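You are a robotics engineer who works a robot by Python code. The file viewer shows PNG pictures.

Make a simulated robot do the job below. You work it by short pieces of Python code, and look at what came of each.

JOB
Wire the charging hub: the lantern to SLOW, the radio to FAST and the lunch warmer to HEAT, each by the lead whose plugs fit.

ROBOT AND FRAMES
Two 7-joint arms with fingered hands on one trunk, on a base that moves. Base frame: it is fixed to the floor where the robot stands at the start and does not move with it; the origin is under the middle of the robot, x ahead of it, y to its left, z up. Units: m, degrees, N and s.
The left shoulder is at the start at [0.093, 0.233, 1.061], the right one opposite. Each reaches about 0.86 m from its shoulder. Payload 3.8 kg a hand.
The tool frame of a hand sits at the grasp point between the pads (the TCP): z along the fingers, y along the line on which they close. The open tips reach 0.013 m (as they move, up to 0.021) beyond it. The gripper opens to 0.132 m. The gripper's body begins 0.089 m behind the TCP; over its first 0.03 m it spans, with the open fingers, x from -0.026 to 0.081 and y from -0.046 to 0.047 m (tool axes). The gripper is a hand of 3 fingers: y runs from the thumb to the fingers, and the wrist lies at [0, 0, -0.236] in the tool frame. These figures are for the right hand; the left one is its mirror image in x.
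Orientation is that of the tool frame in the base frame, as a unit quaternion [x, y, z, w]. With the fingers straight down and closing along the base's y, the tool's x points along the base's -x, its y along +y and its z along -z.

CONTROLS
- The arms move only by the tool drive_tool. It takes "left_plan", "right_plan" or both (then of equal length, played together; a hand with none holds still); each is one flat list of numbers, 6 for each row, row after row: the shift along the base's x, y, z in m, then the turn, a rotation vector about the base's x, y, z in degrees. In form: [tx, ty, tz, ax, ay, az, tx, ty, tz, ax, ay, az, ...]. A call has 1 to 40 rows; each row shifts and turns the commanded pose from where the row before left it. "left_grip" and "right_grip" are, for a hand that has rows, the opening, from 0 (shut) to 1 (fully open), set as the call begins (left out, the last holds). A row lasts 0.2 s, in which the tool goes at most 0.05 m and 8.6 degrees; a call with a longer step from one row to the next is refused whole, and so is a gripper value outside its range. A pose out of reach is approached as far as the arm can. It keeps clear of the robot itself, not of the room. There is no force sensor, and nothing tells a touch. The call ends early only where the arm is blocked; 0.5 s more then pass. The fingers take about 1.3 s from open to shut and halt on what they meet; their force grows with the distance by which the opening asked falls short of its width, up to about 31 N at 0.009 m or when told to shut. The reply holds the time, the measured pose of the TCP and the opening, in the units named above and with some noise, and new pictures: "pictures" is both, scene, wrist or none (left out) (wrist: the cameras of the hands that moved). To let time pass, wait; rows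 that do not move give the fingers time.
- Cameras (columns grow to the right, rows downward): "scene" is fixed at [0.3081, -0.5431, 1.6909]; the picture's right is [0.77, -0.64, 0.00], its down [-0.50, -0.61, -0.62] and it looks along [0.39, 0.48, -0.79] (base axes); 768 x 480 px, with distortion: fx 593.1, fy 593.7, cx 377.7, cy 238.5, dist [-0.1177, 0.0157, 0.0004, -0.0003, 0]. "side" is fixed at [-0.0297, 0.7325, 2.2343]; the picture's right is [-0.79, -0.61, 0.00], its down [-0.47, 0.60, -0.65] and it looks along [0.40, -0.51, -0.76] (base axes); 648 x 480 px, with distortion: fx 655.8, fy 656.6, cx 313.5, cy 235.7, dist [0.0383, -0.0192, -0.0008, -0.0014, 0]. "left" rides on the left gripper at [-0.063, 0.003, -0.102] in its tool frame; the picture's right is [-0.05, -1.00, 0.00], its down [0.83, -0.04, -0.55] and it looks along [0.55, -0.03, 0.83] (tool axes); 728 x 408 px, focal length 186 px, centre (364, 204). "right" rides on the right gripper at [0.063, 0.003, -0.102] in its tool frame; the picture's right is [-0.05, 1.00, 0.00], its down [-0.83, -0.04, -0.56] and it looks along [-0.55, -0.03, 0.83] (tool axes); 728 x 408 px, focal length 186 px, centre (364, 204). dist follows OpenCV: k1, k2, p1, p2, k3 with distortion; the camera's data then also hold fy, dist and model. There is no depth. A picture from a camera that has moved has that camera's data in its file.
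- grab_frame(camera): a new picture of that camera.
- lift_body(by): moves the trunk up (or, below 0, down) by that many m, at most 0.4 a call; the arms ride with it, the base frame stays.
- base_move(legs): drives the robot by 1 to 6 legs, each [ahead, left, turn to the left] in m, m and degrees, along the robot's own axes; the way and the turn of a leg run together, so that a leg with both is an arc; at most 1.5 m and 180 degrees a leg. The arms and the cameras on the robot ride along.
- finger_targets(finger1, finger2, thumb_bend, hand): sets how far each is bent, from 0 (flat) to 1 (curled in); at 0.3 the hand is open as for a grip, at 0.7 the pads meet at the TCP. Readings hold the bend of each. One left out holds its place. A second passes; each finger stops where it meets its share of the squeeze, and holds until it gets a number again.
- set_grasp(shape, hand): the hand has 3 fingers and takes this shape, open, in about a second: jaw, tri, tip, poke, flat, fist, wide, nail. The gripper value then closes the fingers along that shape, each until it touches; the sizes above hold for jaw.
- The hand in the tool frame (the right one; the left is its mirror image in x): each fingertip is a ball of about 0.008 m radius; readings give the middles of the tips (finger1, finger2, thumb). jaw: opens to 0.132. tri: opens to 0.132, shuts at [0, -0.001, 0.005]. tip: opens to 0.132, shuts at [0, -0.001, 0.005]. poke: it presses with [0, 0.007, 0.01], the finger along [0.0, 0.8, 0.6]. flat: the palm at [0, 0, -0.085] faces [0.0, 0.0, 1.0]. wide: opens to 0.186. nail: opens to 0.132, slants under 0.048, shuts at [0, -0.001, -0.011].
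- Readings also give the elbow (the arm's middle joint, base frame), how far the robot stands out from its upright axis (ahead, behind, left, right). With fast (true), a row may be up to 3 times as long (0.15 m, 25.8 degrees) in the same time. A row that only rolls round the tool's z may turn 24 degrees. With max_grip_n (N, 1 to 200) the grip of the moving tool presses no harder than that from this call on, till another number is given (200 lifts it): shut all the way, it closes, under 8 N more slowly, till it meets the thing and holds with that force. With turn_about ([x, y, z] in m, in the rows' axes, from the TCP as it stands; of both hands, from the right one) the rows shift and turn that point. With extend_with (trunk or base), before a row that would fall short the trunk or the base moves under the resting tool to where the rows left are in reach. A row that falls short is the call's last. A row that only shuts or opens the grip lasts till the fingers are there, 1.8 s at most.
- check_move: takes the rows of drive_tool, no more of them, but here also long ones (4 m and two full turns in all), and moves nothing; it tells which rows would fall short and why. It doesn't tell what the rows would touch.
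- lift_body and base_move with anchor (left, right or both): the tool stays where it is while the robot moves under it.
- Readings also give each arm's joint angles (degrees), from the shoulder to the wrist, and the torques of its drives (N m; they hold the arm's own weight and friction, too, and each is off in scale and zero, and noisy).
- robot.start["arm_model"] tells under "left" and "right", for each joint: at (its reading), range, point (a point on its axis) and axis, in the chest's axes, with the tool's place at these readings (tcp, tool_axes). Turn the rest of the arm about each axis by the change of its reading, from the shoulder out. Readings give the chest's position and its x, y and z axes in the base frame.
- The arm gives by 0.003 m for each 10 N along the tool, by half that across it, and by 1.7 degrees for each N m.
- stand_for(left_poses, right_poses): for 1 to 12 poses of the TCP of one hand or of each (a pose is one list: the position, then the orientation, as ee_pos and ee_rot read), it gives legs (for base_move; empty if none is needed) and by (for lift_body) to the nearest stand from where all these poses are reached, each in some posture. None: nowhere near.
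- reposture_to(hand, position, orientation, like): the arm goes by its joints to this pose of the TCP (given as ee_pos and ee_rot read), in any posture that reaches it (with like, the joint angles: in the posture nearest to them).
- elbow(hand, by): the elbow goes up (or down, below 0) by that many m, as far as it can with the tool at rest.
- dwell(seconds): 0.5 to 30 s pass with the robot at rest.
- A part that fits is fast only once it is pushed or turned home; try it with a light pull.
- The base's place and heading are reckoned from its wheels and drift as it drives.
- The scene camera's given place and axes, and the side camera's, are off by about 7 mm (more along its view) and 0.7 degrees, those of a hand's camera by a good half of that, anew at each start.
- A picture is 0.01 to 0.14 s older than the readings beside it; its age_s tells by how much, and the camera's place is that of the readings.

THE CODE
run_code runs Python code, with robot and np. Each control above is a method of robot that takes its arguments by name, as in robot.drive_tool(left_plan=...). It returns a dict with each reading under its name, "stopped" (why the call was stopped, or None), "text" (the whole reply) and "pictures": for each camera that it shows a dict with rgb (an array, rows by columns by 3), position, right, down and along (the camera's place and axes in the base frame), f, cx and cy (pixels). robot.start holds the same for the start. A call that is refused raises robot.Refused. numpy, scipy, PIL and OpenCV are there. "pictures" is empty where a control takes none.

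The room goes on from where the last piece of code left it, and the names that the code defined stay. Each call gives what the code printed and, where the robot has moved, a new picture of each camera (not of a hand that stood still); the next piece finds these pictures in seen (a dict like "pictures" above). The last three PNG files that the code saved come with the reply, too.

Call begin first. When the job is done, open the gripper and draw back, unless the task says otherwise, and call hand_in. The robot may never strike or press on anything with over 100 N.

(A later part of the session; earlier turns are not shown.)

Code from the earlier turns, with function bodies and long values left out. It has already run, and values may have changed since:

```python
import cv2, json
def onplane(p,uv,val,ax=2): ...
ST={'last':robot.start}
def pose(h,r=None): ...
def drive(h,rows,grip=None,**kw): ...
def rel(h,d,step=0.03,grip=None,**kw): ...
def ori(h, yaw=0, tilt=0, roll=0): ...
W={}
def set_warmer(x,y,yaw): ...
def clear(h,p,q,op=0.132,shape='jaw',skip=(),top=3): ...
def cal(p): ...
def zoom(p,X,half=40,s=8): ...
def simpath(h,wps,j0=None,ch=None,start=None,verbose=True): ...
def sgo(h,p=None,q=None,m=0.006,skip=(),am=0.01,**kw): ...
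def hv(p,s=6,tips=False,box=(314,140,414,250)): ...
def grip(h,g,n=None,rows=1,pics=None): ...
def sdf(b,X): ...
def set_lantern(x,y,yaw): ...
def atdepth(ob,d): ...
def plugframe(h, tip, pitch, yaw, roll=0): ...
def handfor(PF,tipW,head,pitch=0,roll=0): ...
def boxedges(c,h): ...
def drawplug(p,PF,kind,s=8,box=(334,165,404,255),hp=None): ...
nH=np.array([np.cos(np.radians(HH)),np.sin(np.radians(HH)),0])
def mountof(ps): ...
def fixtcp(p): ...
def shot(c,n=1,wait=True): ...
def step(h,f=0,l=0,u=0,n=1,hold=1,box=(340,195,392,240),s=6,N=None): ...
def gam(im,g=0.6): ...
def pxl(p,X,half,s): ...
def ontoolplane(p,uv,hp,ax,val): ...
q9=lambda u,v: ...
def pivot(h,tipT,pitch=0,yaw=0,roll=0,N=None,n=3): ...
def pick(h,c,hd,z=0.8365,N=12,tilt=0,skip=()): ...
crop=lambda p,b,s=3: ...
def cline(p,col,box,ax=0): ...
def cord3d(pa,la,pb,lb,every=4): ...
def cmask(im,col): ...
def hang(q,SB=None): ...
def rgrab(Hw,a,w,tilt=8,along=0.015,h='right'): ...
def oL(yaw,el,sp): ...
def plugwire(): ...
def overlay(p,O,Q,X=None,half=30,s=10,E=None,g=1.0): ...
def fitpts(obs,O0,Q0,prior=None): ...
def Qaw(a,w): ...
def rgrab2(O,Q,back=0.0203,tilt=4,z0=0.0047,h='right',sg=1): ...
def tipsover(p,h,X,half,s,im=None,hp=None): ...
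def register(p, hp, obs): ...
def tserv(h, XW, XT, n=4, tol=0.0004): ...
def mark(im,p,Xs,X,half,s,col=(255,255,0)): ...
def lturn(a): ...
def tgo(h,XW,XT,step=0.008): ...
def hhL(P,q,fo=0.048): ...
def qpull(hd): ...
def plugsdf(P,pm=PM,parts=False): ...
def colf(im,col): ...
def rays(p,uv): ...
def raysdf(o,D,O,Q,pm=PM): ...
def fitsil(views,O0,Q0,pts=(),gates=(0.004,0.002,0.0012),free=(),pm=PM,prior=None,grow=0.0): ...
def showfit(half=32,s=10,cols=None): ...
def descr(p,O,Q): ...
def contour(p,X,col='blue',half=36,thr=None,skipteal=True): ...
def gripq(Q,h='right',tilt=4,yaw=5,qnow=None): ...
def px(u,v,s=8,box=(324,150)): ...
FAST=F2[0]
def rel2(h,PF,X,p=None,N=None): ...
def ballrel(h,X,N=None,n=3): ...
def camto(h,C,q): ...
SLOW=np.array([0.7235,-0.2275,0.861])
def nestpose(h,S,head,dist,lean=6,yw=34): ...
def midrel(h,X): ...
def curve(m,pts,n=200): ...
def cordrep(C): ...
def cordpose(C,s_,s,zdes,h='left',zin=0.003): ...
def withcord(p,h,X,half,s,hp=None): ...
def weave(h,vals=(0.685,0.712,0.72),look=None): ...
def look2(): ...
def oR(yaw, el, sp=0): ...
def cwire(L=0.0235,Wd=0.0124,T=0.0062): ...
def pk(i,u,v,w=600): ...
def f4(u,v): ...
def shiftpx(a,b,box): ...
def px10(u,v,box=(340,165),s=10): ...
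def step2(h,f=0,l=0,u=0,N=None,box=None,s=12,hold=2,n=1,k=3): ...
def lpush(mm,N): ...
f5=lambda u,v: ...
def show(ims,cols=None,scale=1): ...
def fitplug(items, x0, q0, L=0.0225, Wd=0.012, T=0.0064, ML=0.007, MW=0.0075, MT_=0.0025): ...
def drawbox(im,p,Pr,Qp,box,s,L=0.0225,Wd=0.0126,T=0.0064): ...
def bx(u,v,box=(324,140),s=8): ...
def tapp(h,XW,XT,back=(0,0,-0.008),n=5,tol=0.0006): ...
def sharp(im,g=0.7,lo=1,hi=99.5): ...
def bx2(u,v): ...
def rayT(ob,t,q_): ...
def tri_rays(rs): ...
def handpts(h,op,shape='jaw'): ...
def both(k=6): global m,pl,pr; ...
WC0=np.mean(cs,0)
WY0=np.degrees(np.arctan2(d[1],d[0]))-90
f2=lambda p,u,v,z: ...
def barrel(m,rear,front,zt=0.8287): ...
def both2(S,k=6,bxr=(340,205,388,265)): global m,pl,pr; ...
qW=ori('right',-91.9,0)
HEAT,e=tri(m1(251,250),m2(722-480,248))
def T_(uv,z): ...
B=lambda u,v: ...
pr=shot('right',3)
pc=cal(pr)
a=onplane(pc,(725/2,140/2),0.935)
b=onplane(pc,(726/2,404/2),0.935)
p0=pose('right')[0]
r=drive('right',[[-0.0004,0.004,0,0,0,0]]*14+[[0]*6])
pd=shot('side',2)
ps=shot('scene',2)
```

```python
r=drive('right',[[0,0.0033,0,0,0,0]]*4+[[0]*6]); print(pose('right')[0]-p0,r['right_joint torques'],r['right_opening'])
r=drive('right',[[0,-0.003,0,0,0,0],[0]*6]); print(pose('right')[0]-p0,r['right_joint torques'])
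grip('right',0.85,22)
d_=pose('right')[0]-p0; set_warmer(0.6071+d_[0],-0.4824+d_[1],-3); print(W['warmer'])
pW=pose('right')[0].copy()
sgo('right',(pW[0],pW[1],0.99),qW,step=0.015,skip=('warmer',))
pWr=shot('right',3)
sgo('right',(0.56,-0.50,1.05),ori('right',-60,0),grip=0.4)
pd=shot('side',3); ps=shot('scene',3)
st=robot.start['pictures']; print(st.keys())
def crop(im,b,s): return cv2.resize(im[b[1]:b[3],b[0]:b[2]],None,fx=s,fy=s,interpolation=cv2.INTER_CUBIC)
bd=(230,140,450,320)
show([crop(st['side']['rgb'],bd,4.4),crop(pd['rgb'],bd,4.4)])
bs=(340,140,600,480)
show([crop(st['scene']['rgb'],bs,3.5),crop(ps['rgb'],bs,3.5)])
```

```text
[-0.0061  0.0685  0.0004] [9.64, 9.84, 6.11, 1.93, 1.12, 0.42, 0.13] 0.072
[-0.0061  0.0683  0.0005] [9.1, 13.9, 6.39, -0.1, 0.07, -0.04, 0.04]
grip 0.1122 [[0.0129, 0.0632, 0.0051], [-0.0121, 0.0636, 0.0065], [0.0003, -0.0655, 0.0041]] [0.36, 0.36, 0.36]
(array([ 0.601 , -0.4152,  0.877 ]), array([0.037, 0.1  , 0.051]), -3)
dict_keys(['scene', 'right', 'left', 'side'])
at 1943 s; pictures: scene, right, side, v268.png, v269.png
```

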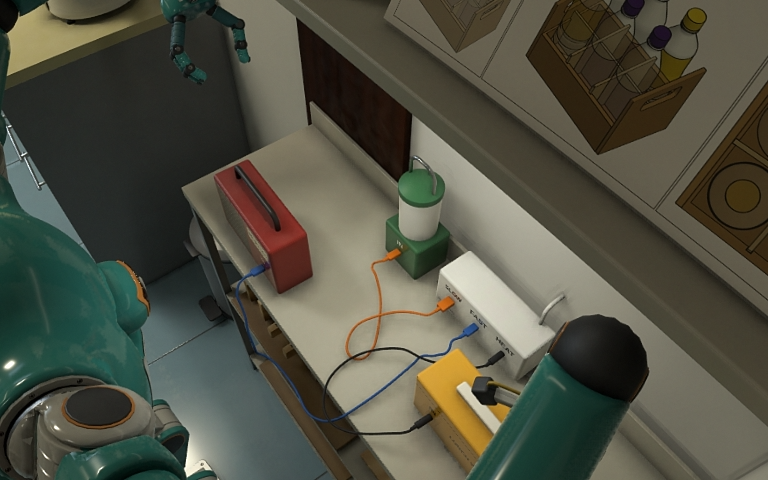

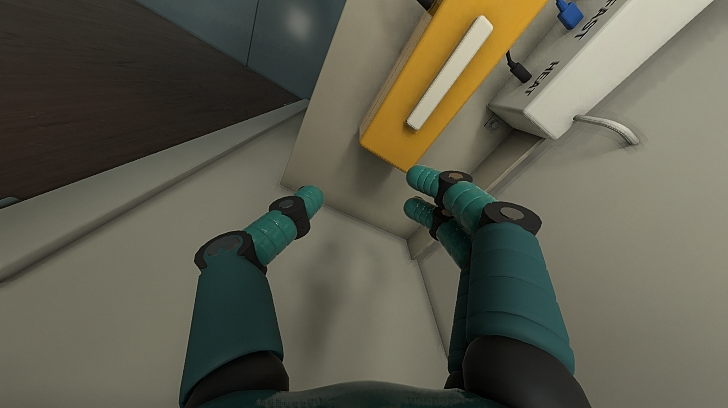

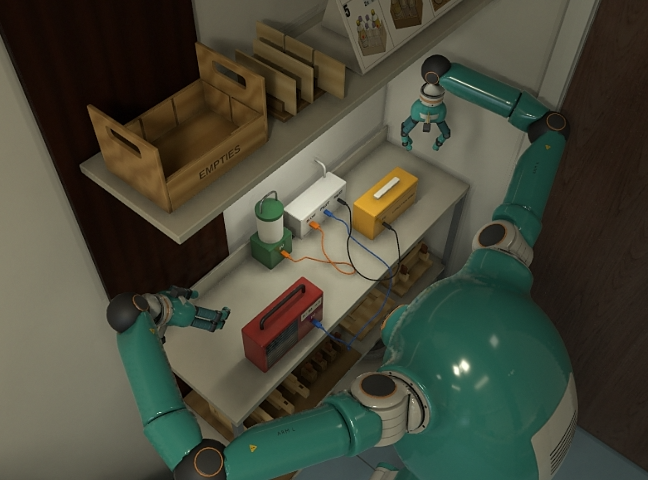

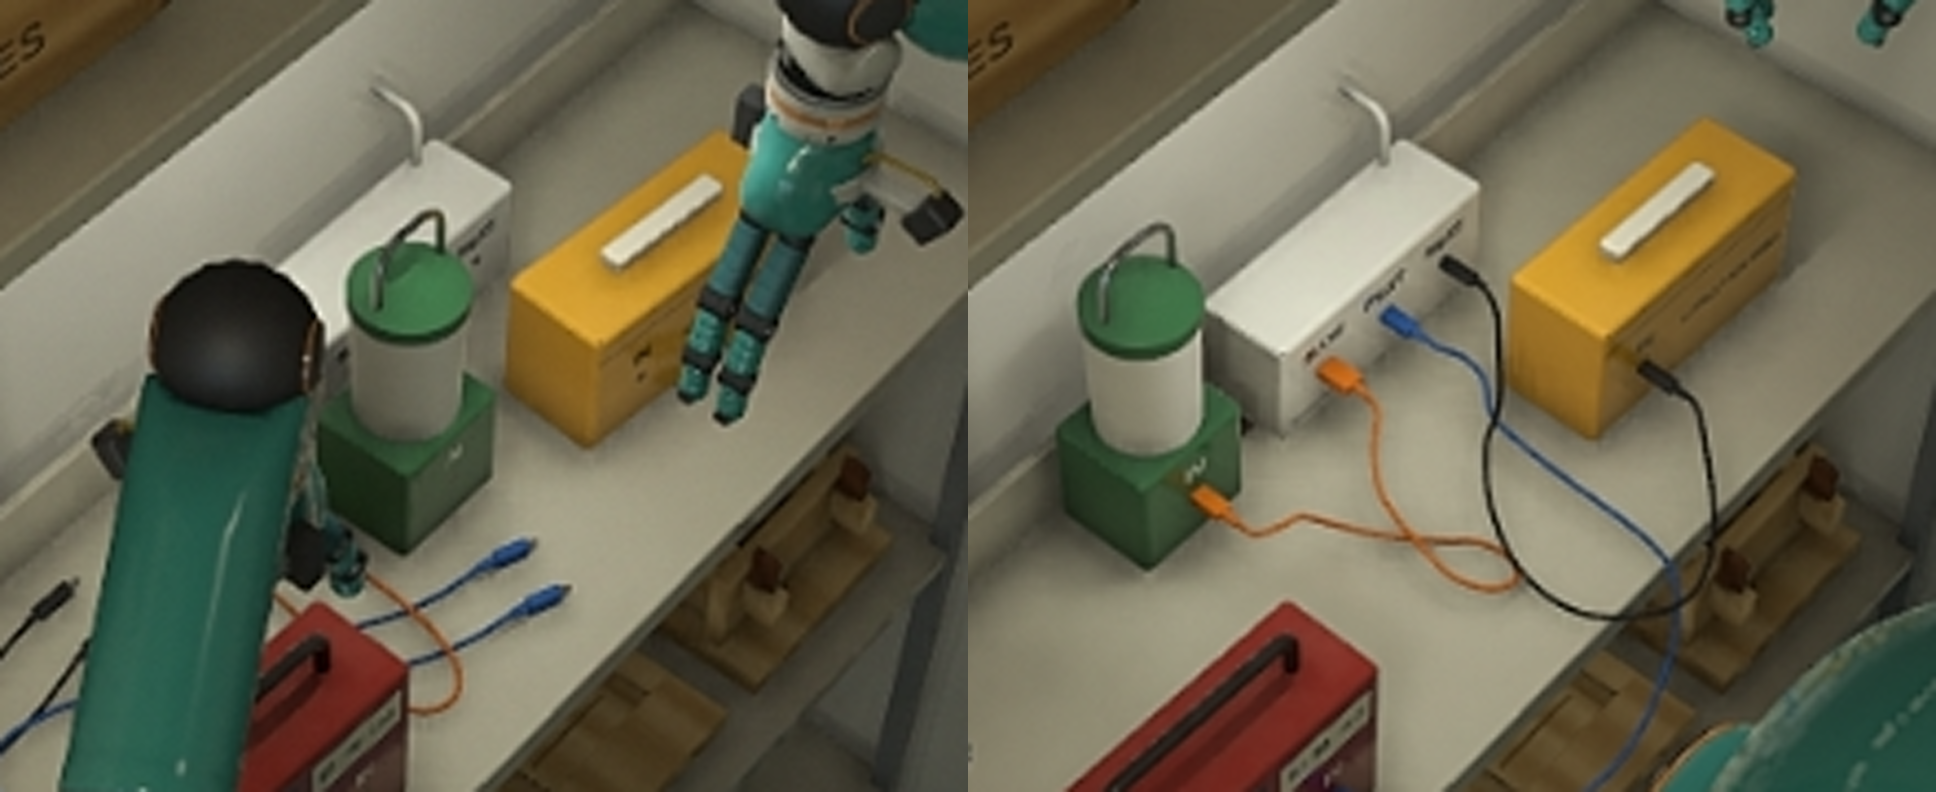

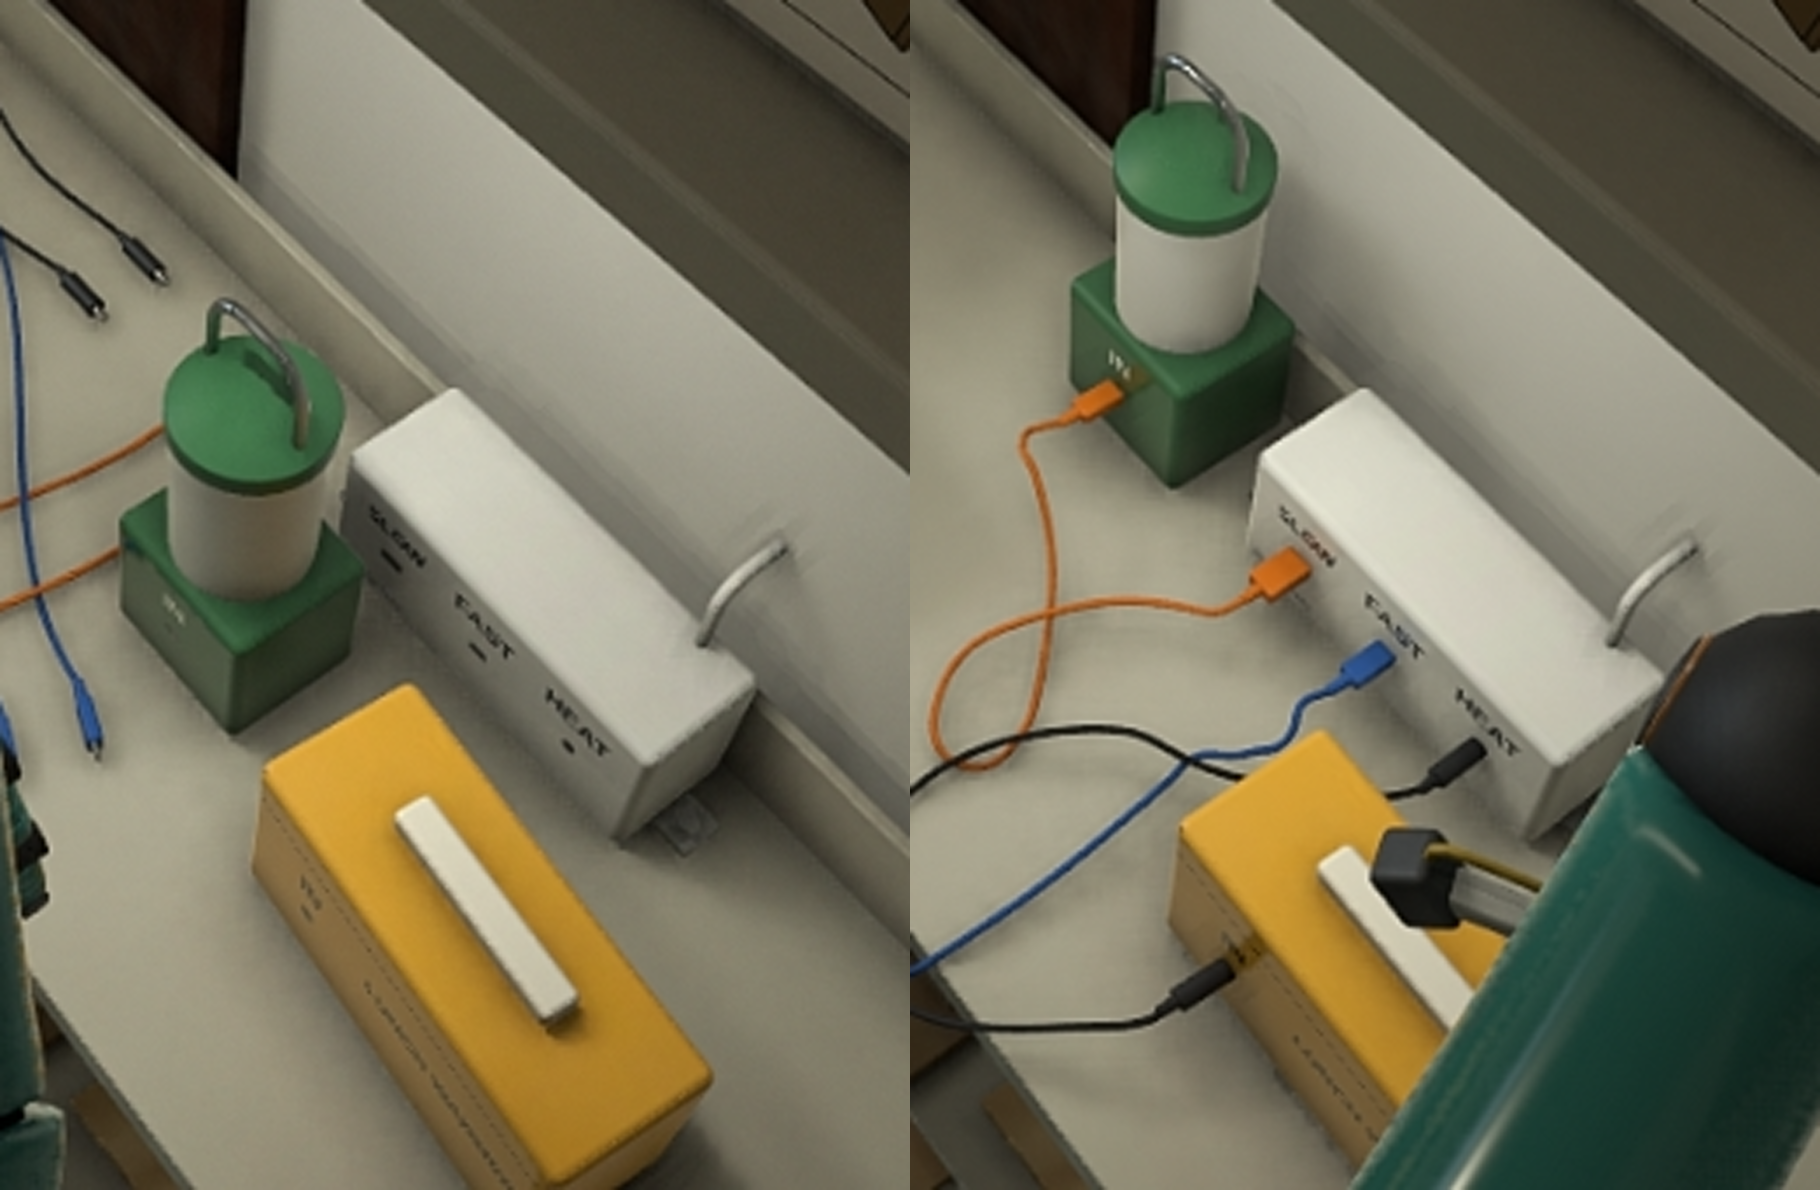

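```python
sgo('right',(0.58,-0.33,1.03),ori('right',-20,10))
sgo('right',(0.62,-0.16,0.98),ori('right',-2,35),grip=0.84)
qL=ori('right',-2,45)
sgo('right',(0.665,-0.105,0.92),qL)
pr=shot('right',4); show([pr['rgb']],scale=2)
for T in [(0.748,-0.099,0.868),(0.748,-0.099,0.875),(0.70,-0.102,0.872),(0.66,-0.115,0.872),(0.64,-0.165,0.872)]:
    print(T,clear('right',T,qL,0.111,skip=('lbase','ltop','lhandle')),clear('right',T,qL,0.111,top=2))
simpath('right',[(np.array(T),qL) for T in [(0.748,-0.099,0.872),(0.70,-0.102,0.872),(0.66,-0.115,0.872),(0.64,-0.165,0.872)]])
```

```text
goto err right [-0.0019  0.0005 -0.0056] 0.5485696462688537
goto err right [0.0031 0.0025 0.0033] 0.3745489647795173
(0.748, -0.099, 0.868) [(0.0097, 'hub'), (0.0295, 'table'), (0.0381, 'splash')] [(0.0084, 'lbase'), (0.0097, 'hub')]
(0.748, -0.099, 0.875) [(0.0097, 'hub'), (0.0365, 'table'), (0.0388, 'splash')] [(0.0097, 'hub'), (0.0105, 'lbase')]
(0.7, -0.102, 0.872) [(0.0262, 'hub'), (0.0268, 'radio'), (0.0335, 'table')] [(0.01, 'lbase'), (0.0262, 'hub')]
(0.66, -0.115, 0.872) [(0.0213, 'radio'), (0.0335, 'table'), (0.057, 'hub')] [(0.0213, 'radio'), (0.0335, 'table')]
(0.64, -0.165, 0.872) [(0.0335, 'table'), (0.0575, 'radio'), (0.0698, 'warmer')] [(0.0335, 'table'), (0.0575, 'radio')]
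right [ 0.748 -0.099  0.872] j [ 86.  49. -69. 109.  32. -82.  -6.] err 0.000 arm (0.067, 'radio') hand [(-0.0347, 'lbase')] elb [ 0.49 -0.38  1.06]
right [ 0.7   -0.102  0.872] j [ 84.  51. -69. 120.  30. -88.  -1.] err 0.000 arm (0.068, 'radio') hand [(0.0034, 'lbase')] elb [ 0.48 -0.39  1.05]
right [ 0.66  -0.115  0.872] j [ 81.  54. -69. 128.  28. -92.   3.] err 0.000 arm (0.072, 'radio') hand [(0.0335, 'table')] elb [ 0.47 -0.41  1.05]
right [ 0.64  -0.165  0.872] j [ 77.  64. -69. 136.  28. -89.   3.] err 0.000 arm (0.088, 'radio') hand [(0.0335, 'table')] elb [ 0.44 -0.46  1.06]
at 1949 s; pictures: scene, right, side, v270.png
```

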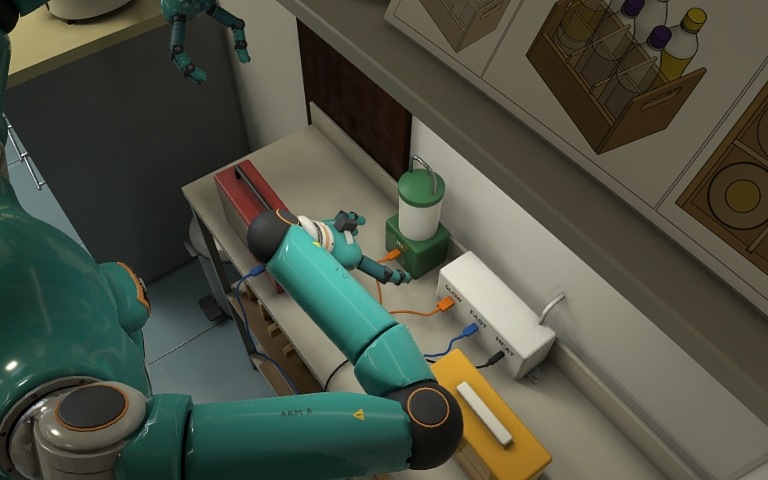

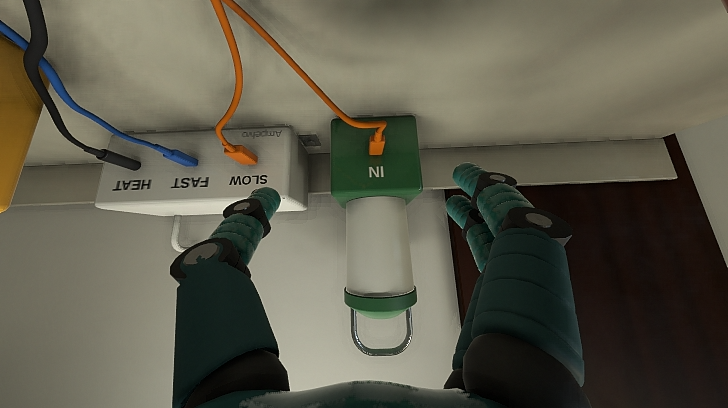

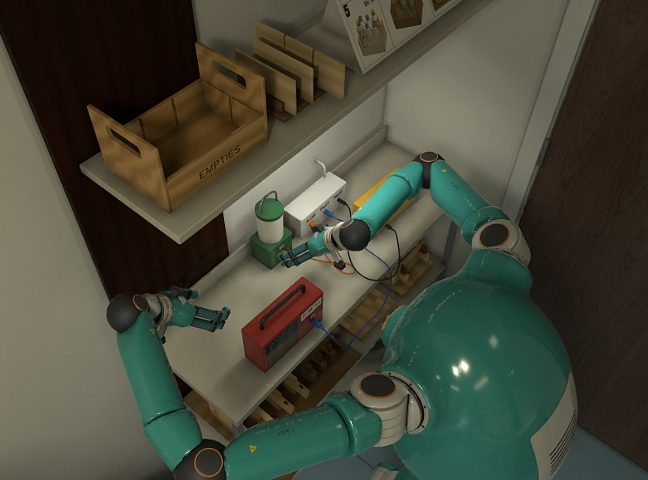

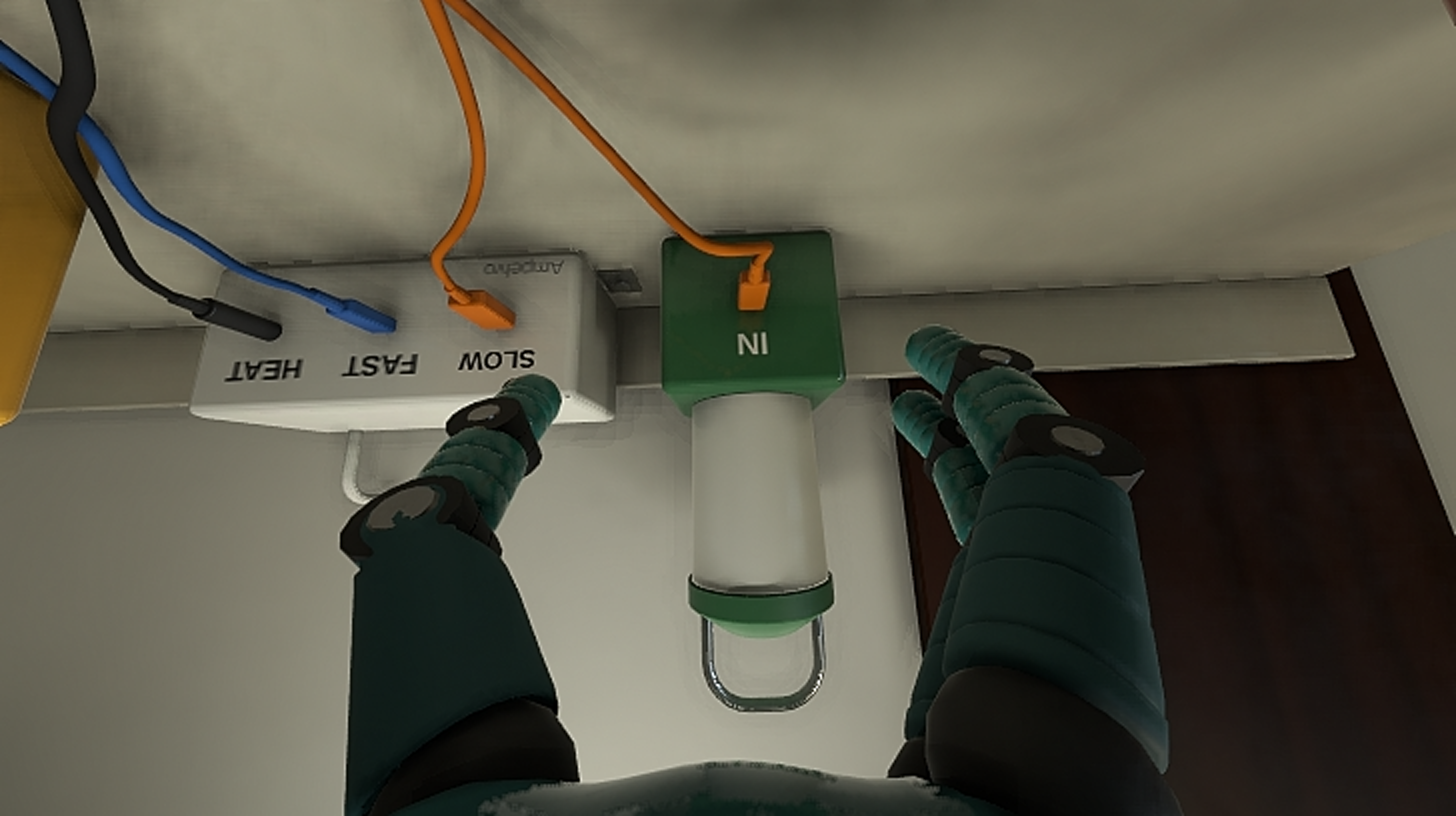

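```python
pc=cal(pr)
a=onplane(pc,(662/2,390/2),0.7255,ax=0); b=onplane(pc,(846/2,384/2),0.7285,ax=0); print(a,b,(a+b)/2)
a2=onplane(pc,(662/2,237/2),0.8195); b2=onplane(pc,(832/2,230/2),0.8195); print(a2,b2)
yL=(a[1]+b[1])/2
sgo('right',(0.715,yL,0.895),qL,step=0.01)
sgo('right',(0.749,yL-0.001,0.874),qL,step=0.006,m=0.004)
pr=shot('right',3); print(pose('right')[0],ST['last']['right_joint torques']); show([pr['rgb']],scale=2)
```

```text
[ 0.7255 -0.1434  0.9021] [ 0.7285 -0.0544  0.9032] [ 0.727  -0.0989  0.9026]
[ 0.7248 -0.1427  0.8195] [ 0.7293 -0.0534  0.8195]
[ 0.7486 -0.1008  0.8727] [12.18, 6.27, 4.93, 1.87, -0.81, -0.07, 0.17]
at 1953 s; pictures: scene, right, side, v271.png
```

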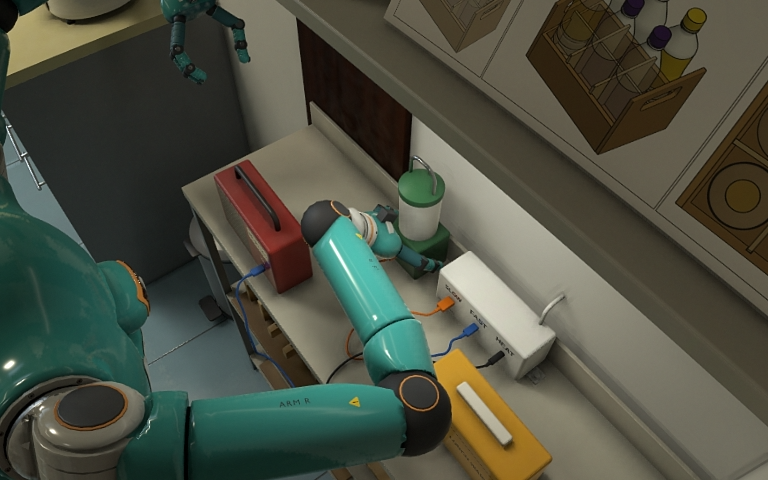

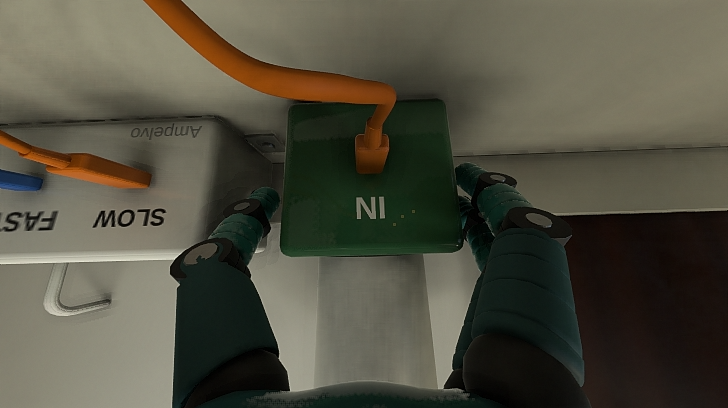

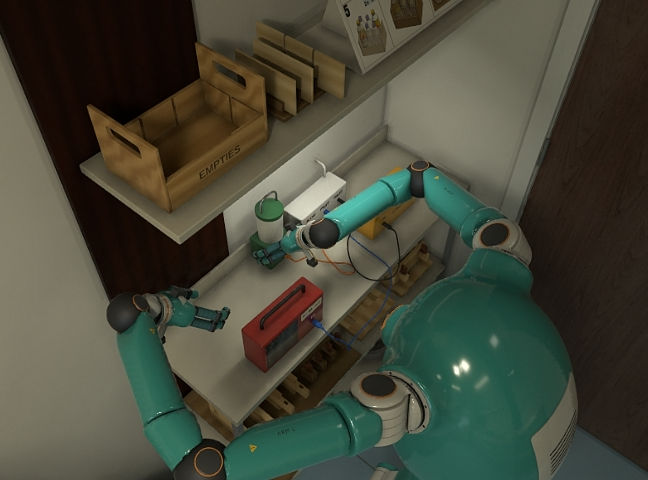

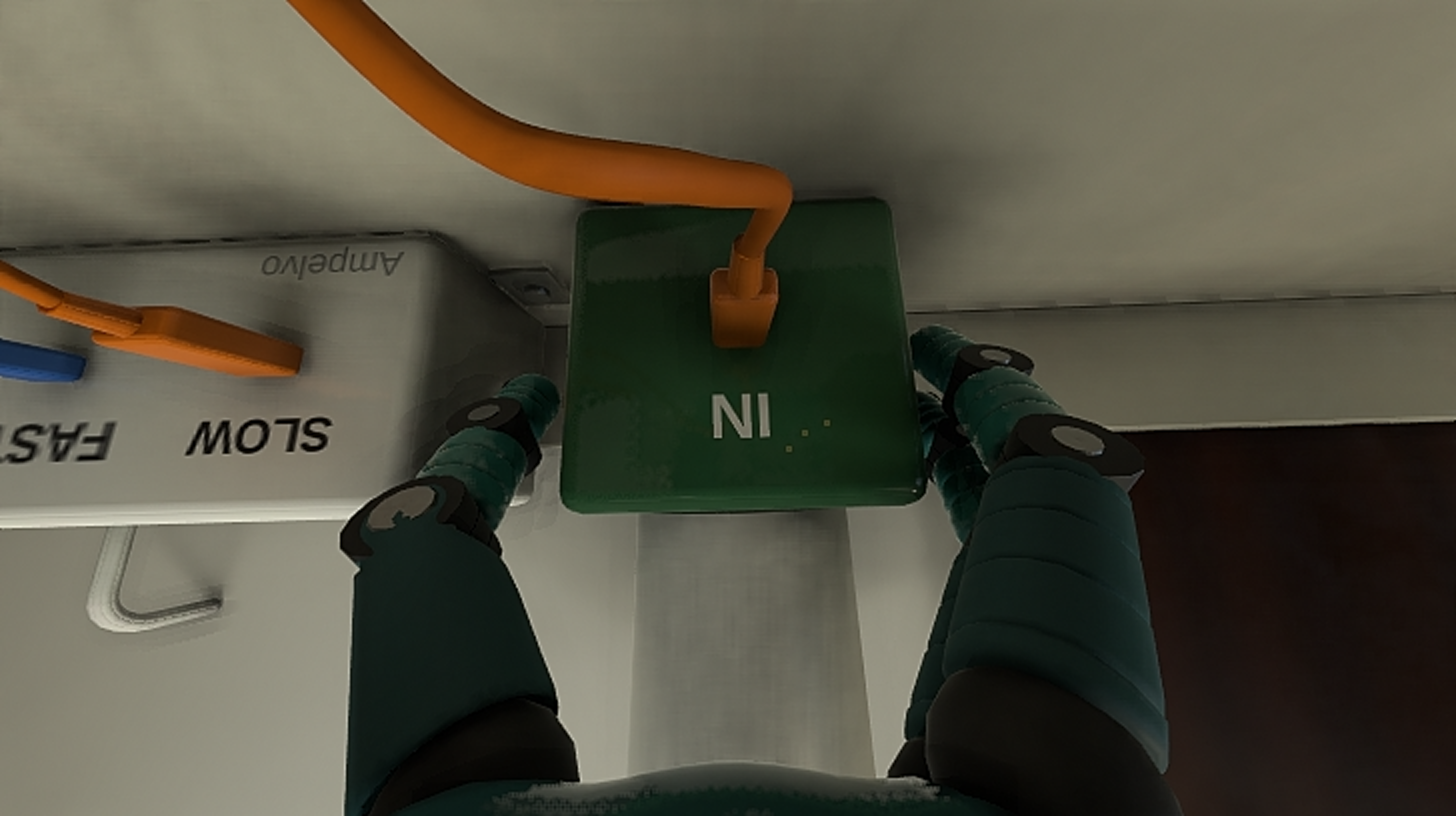

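```python
try:
    sgo('left',(0.68,0.20,1.03),ori('left',-95,45)); sgo('left',(0.69,0.12,0.92),ori('left',-97,45))
except Exception as e: print(e)
rel('right',(0,0.0015,0))
grip('right',0,22)
pL0=pose('right')[0]; print(pL0,ST['last']['right_joint torques'])
r=drive('right',[[-0.004,-0.0002,0,0,0,0]]*15+[[0]*6]); print(pose('right')[0]-pL0,r['right_joint torques'],r['right_opening'])
pl=shot('left',3); show([hv(pl,4,box=(214,100,514,300))])
```

```text
grip 0.0841 [[0.0121, 0.0521, 0.0048], [-0.0122, 0.0507, 0.0051], [-0.0003, -0.0501, 0.0046]] [0.44, 0.44, 0.45]
[ 0.7476 -0.0991  0.8724] [12.15, 6.82, 4.87, 1.51, -0.83, -0.24, 0.14]
[-0.0576 -0.0034  0.0006] [10.65, 4.72, 4.8, 4.11, -0.34, -0.23, 0.18] 0.0838
at 1963 s; pictures: scene, right, left, side, v272.png
```

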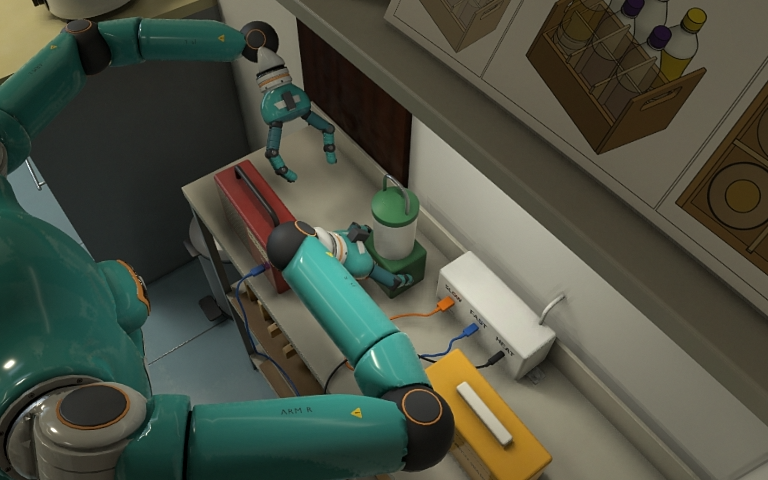

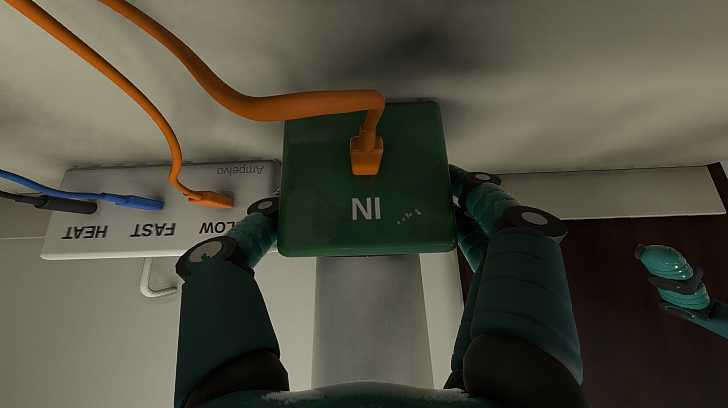

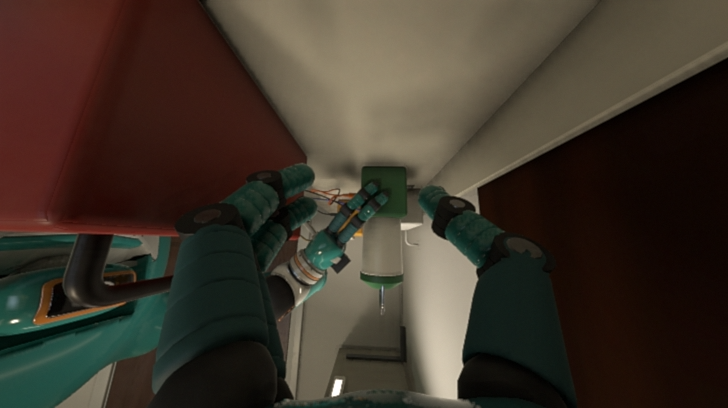

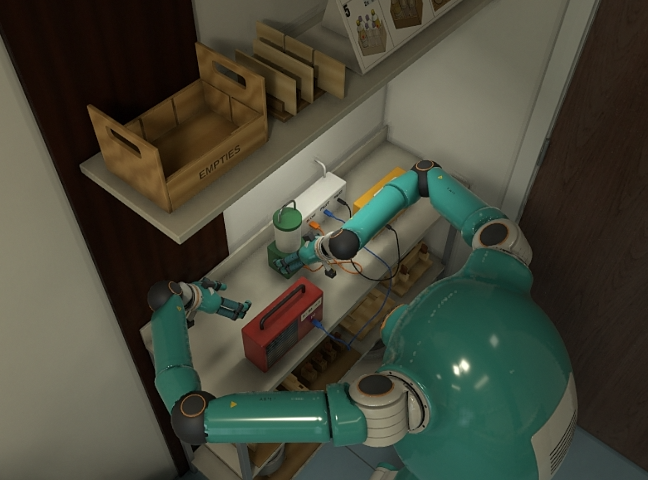

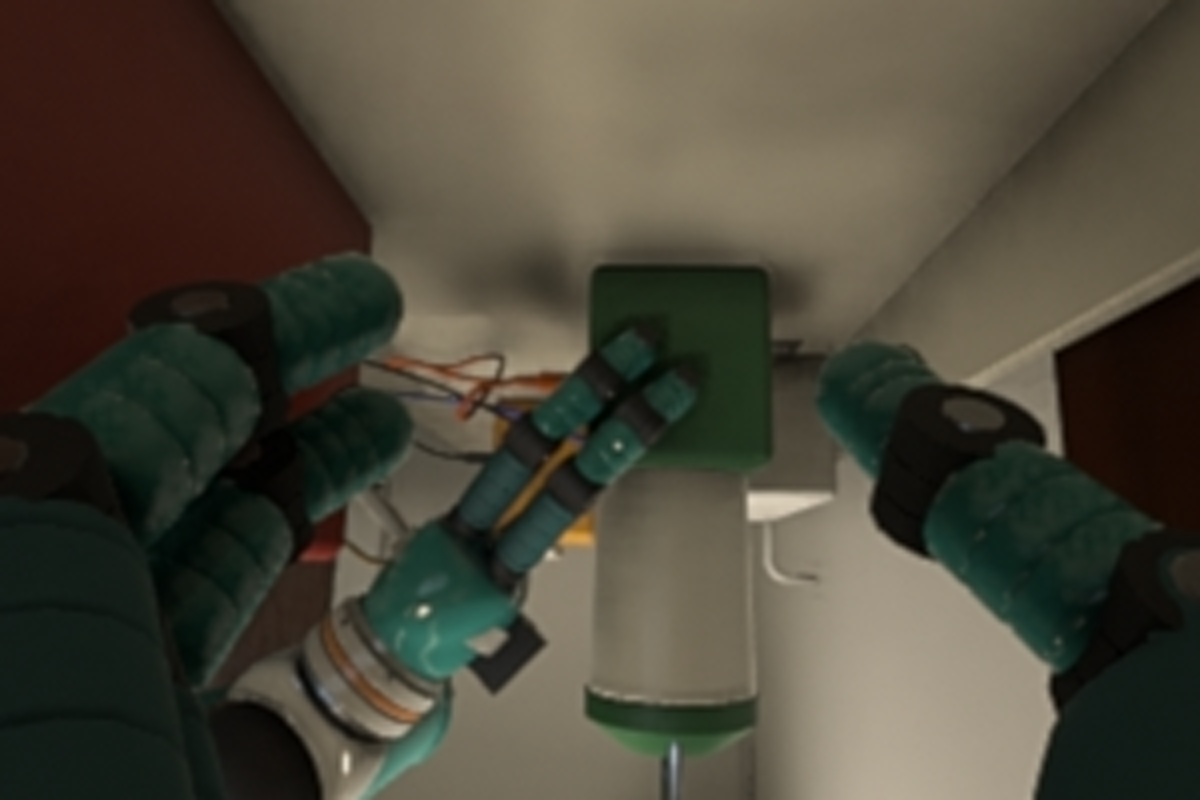

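```python
r=drive('right',[[-0.004,-0.0012,0,0,0,0]]*13+[[0]*6]); print(pose('right')[0]-pL0,r['right_joint torques'],r['right_opening'])
pl=shot('left',3); pr=shot('right',2); pd=shot('side',2)
show([hv(pl,4,box=(264,120,464,300)),zoom(pd,(0.62,-0.17,0.85),60,6)[0]])
```

```text
[-0.1085 -0.0177  0.0011] [8.67, 6.47, 3.61, 3.82, 0.13, -0.51, 0.15] 0.0838
at 1967 s; pictures: scene, right, side, v273.png
```

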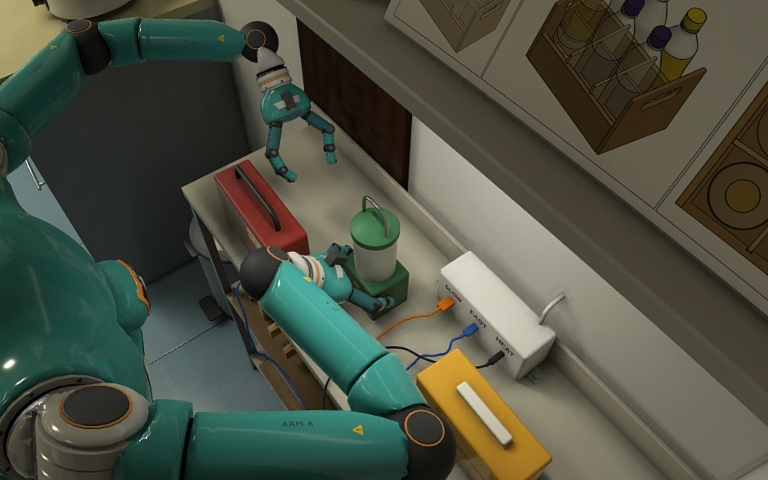

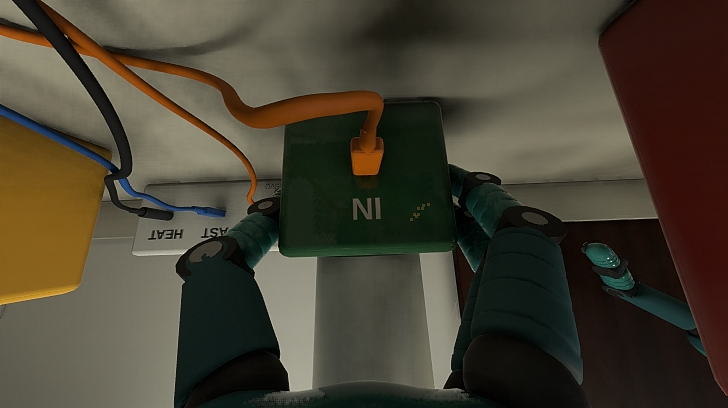

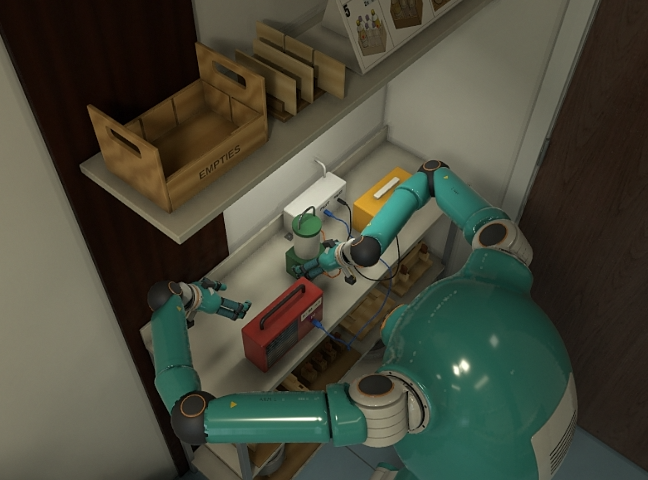

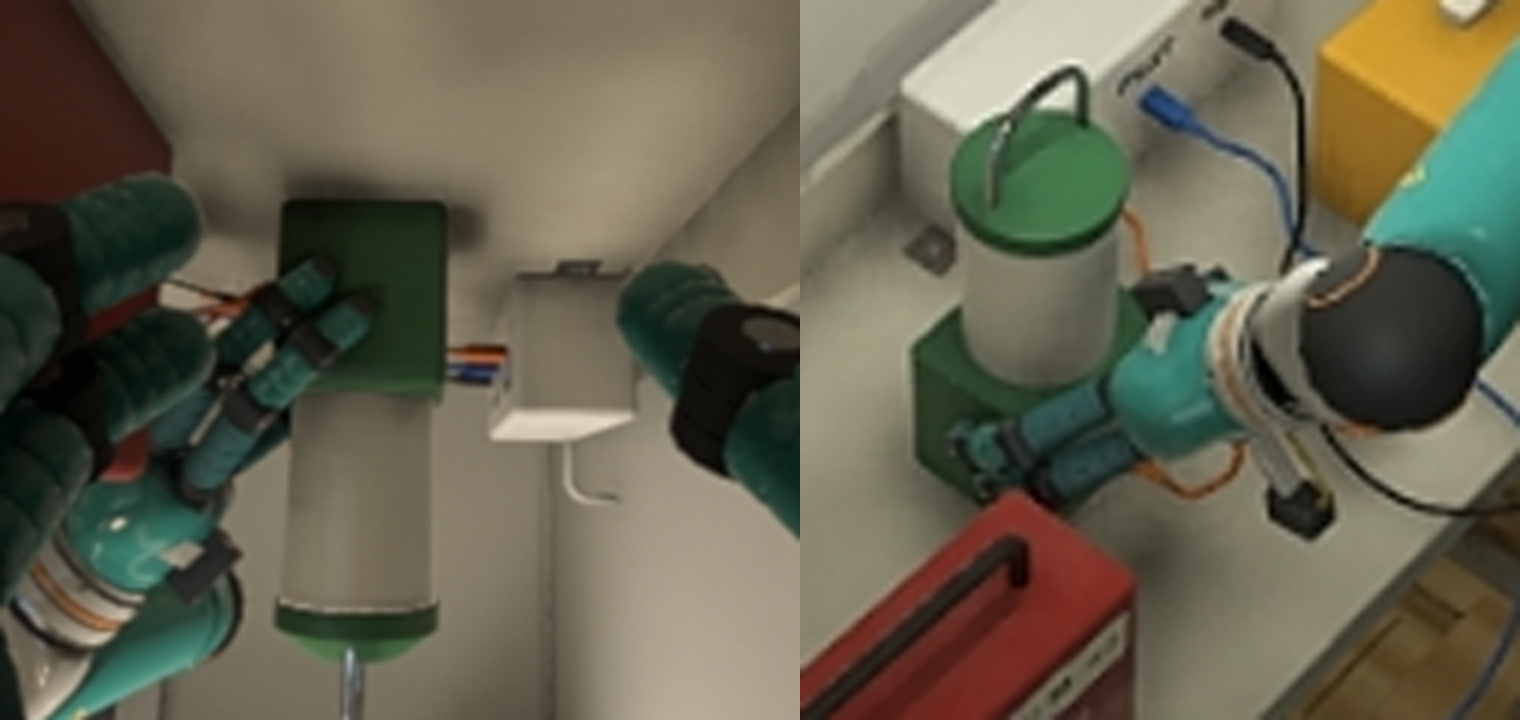

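```python
r=drive('right',[[0,-0.0035,0,0,0,0]]*10+[[0]*6]); print(pose('right')[0]-pL0,r['right_joint torques'],r['right_opening'],r['right_joint angles'])
pr=shot('right',2); ps=shot('scene',2)
show([pr['rgb'],zoom(ps,(0.66,-0.21,0.85),55,6)[0]],scale=1.4)
```

```text
[-0.1123 -0.0519  0.    ] [9.97, 10.03, 4.53, 0.45, -1.28, -0.98, 0.08] 0.0839 [77.5, 60.7, -68.8, 135.1, 27.8, -90.6, 3.5]
at 1971 s; pictures: scene, right, side, v274.png
```

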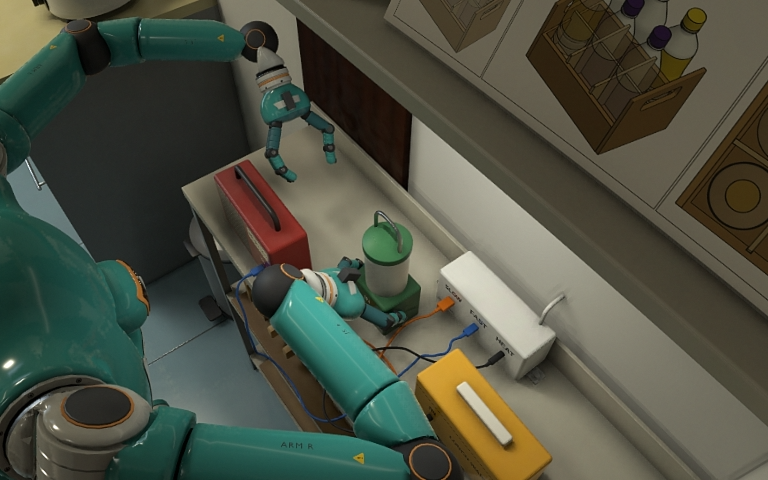

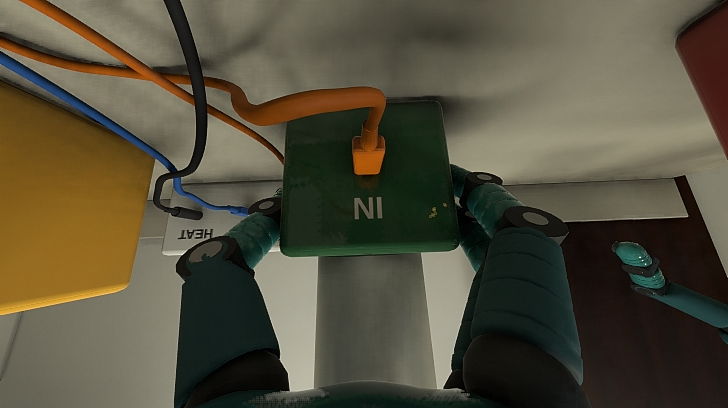

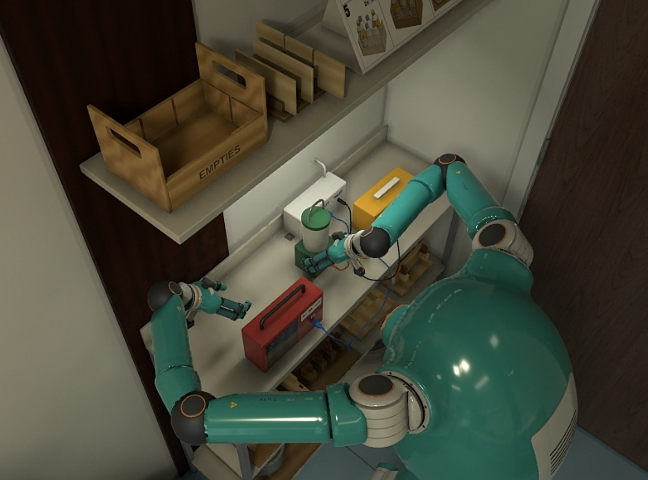

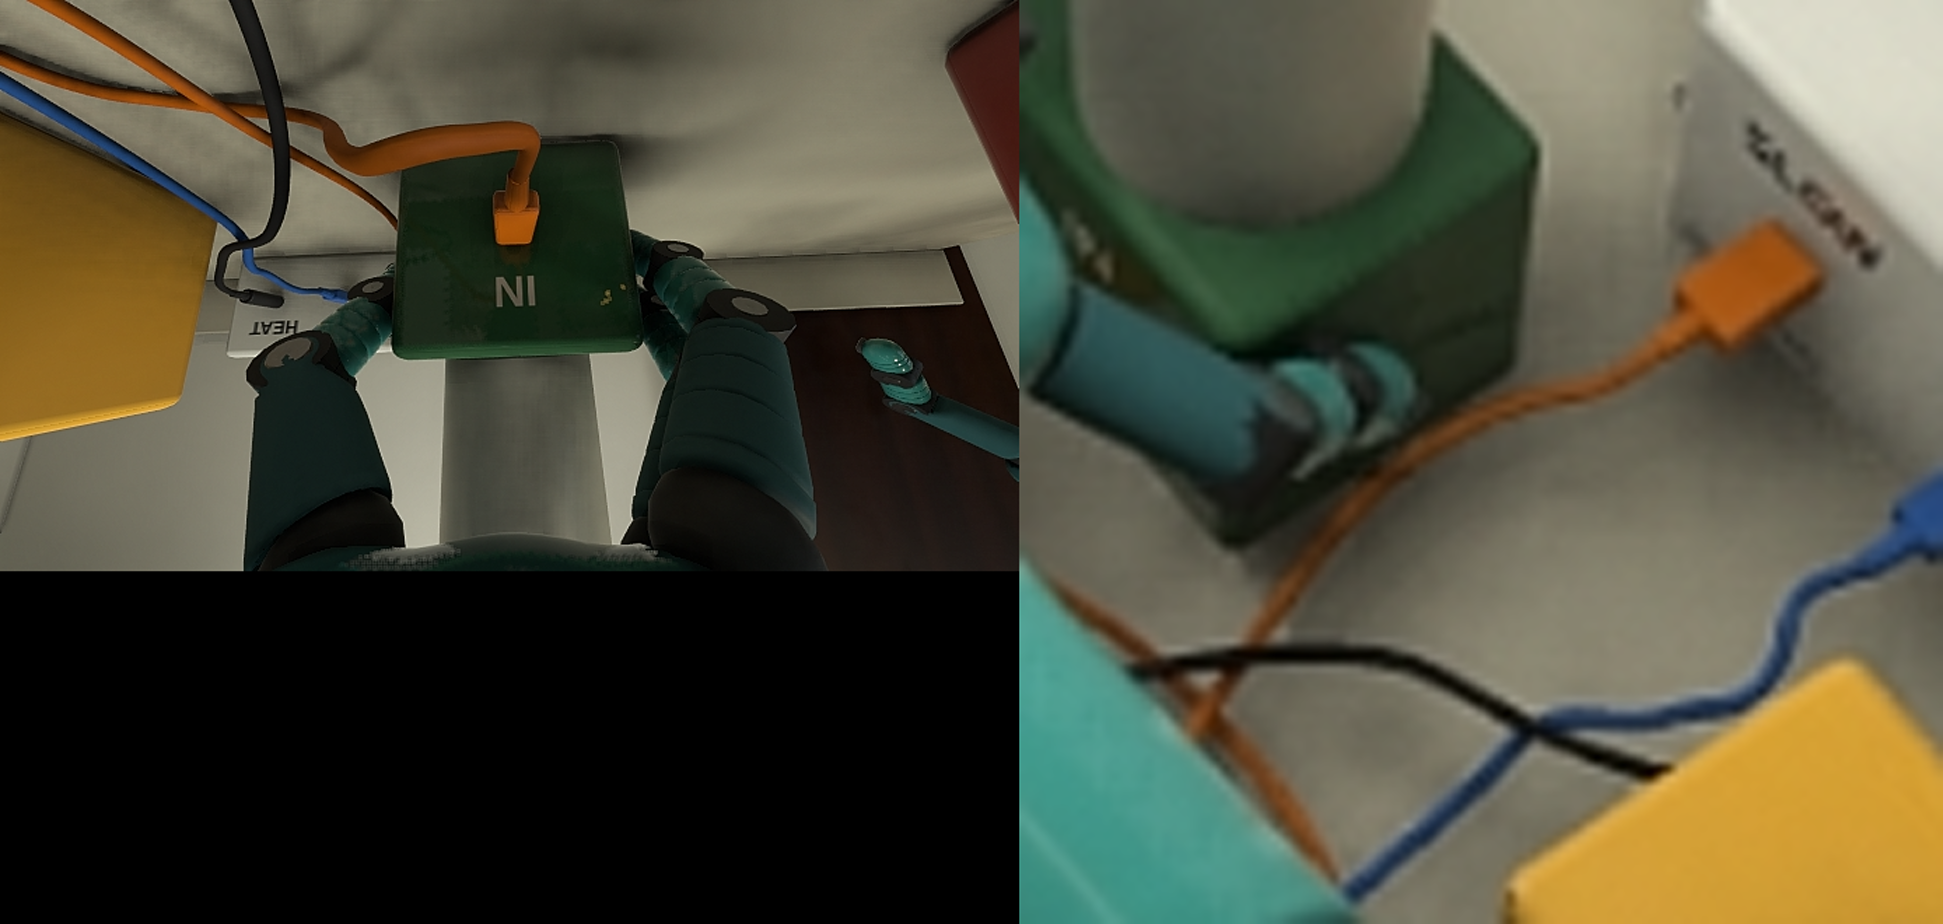

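```python
r=drive('right',[[0,-0.0034,0,0,0,0]]*5+[[0]*6]); print(pose('right')[0]-pL0,r['right_joint torques'],r['right_opening'])
r=drive('right',[[0,0.002,0,0,0,0],[0]*6]); d_=pose('right')[0]-pL0; print(d_,r['right_joint torques'])
set_lantern(0.7655+d_[0],-0.1005+d_[1],-2.5); print(W['lbase'])
grip('right',0.84,22)
pr=shot('right',2); ps=shot('scene',2)
show([pr['rgb'],zoom(ps,(0.66,-0.21,0.85),55,6)[0]],scale=1.4)
```

```text
[-0.1126 -0.067  -0.0004] [8.31, 10.97, 4.03, 0.54, -0.83, -1.11, 0.15] 0.0839
[-0.1126 -0.0669 -0.0005] [8.05, 9.19, 3.73, 1.07, -0.47, -0.68, 0.13]
(array([ 0.6529, -0.1674,  0.863 ]), array([0.039, 0.044, 0.043]), -2.5)
grip 0.1118 [[0.0124, 0.0642, 0.0053], [-0.0127, 0.0637, 0.0045], [-0.0009, -0.0646, 0.0041]] [0.36, 0.36, 0.36]
at 1975 s; pictures: scene, right, side, v275.png
```

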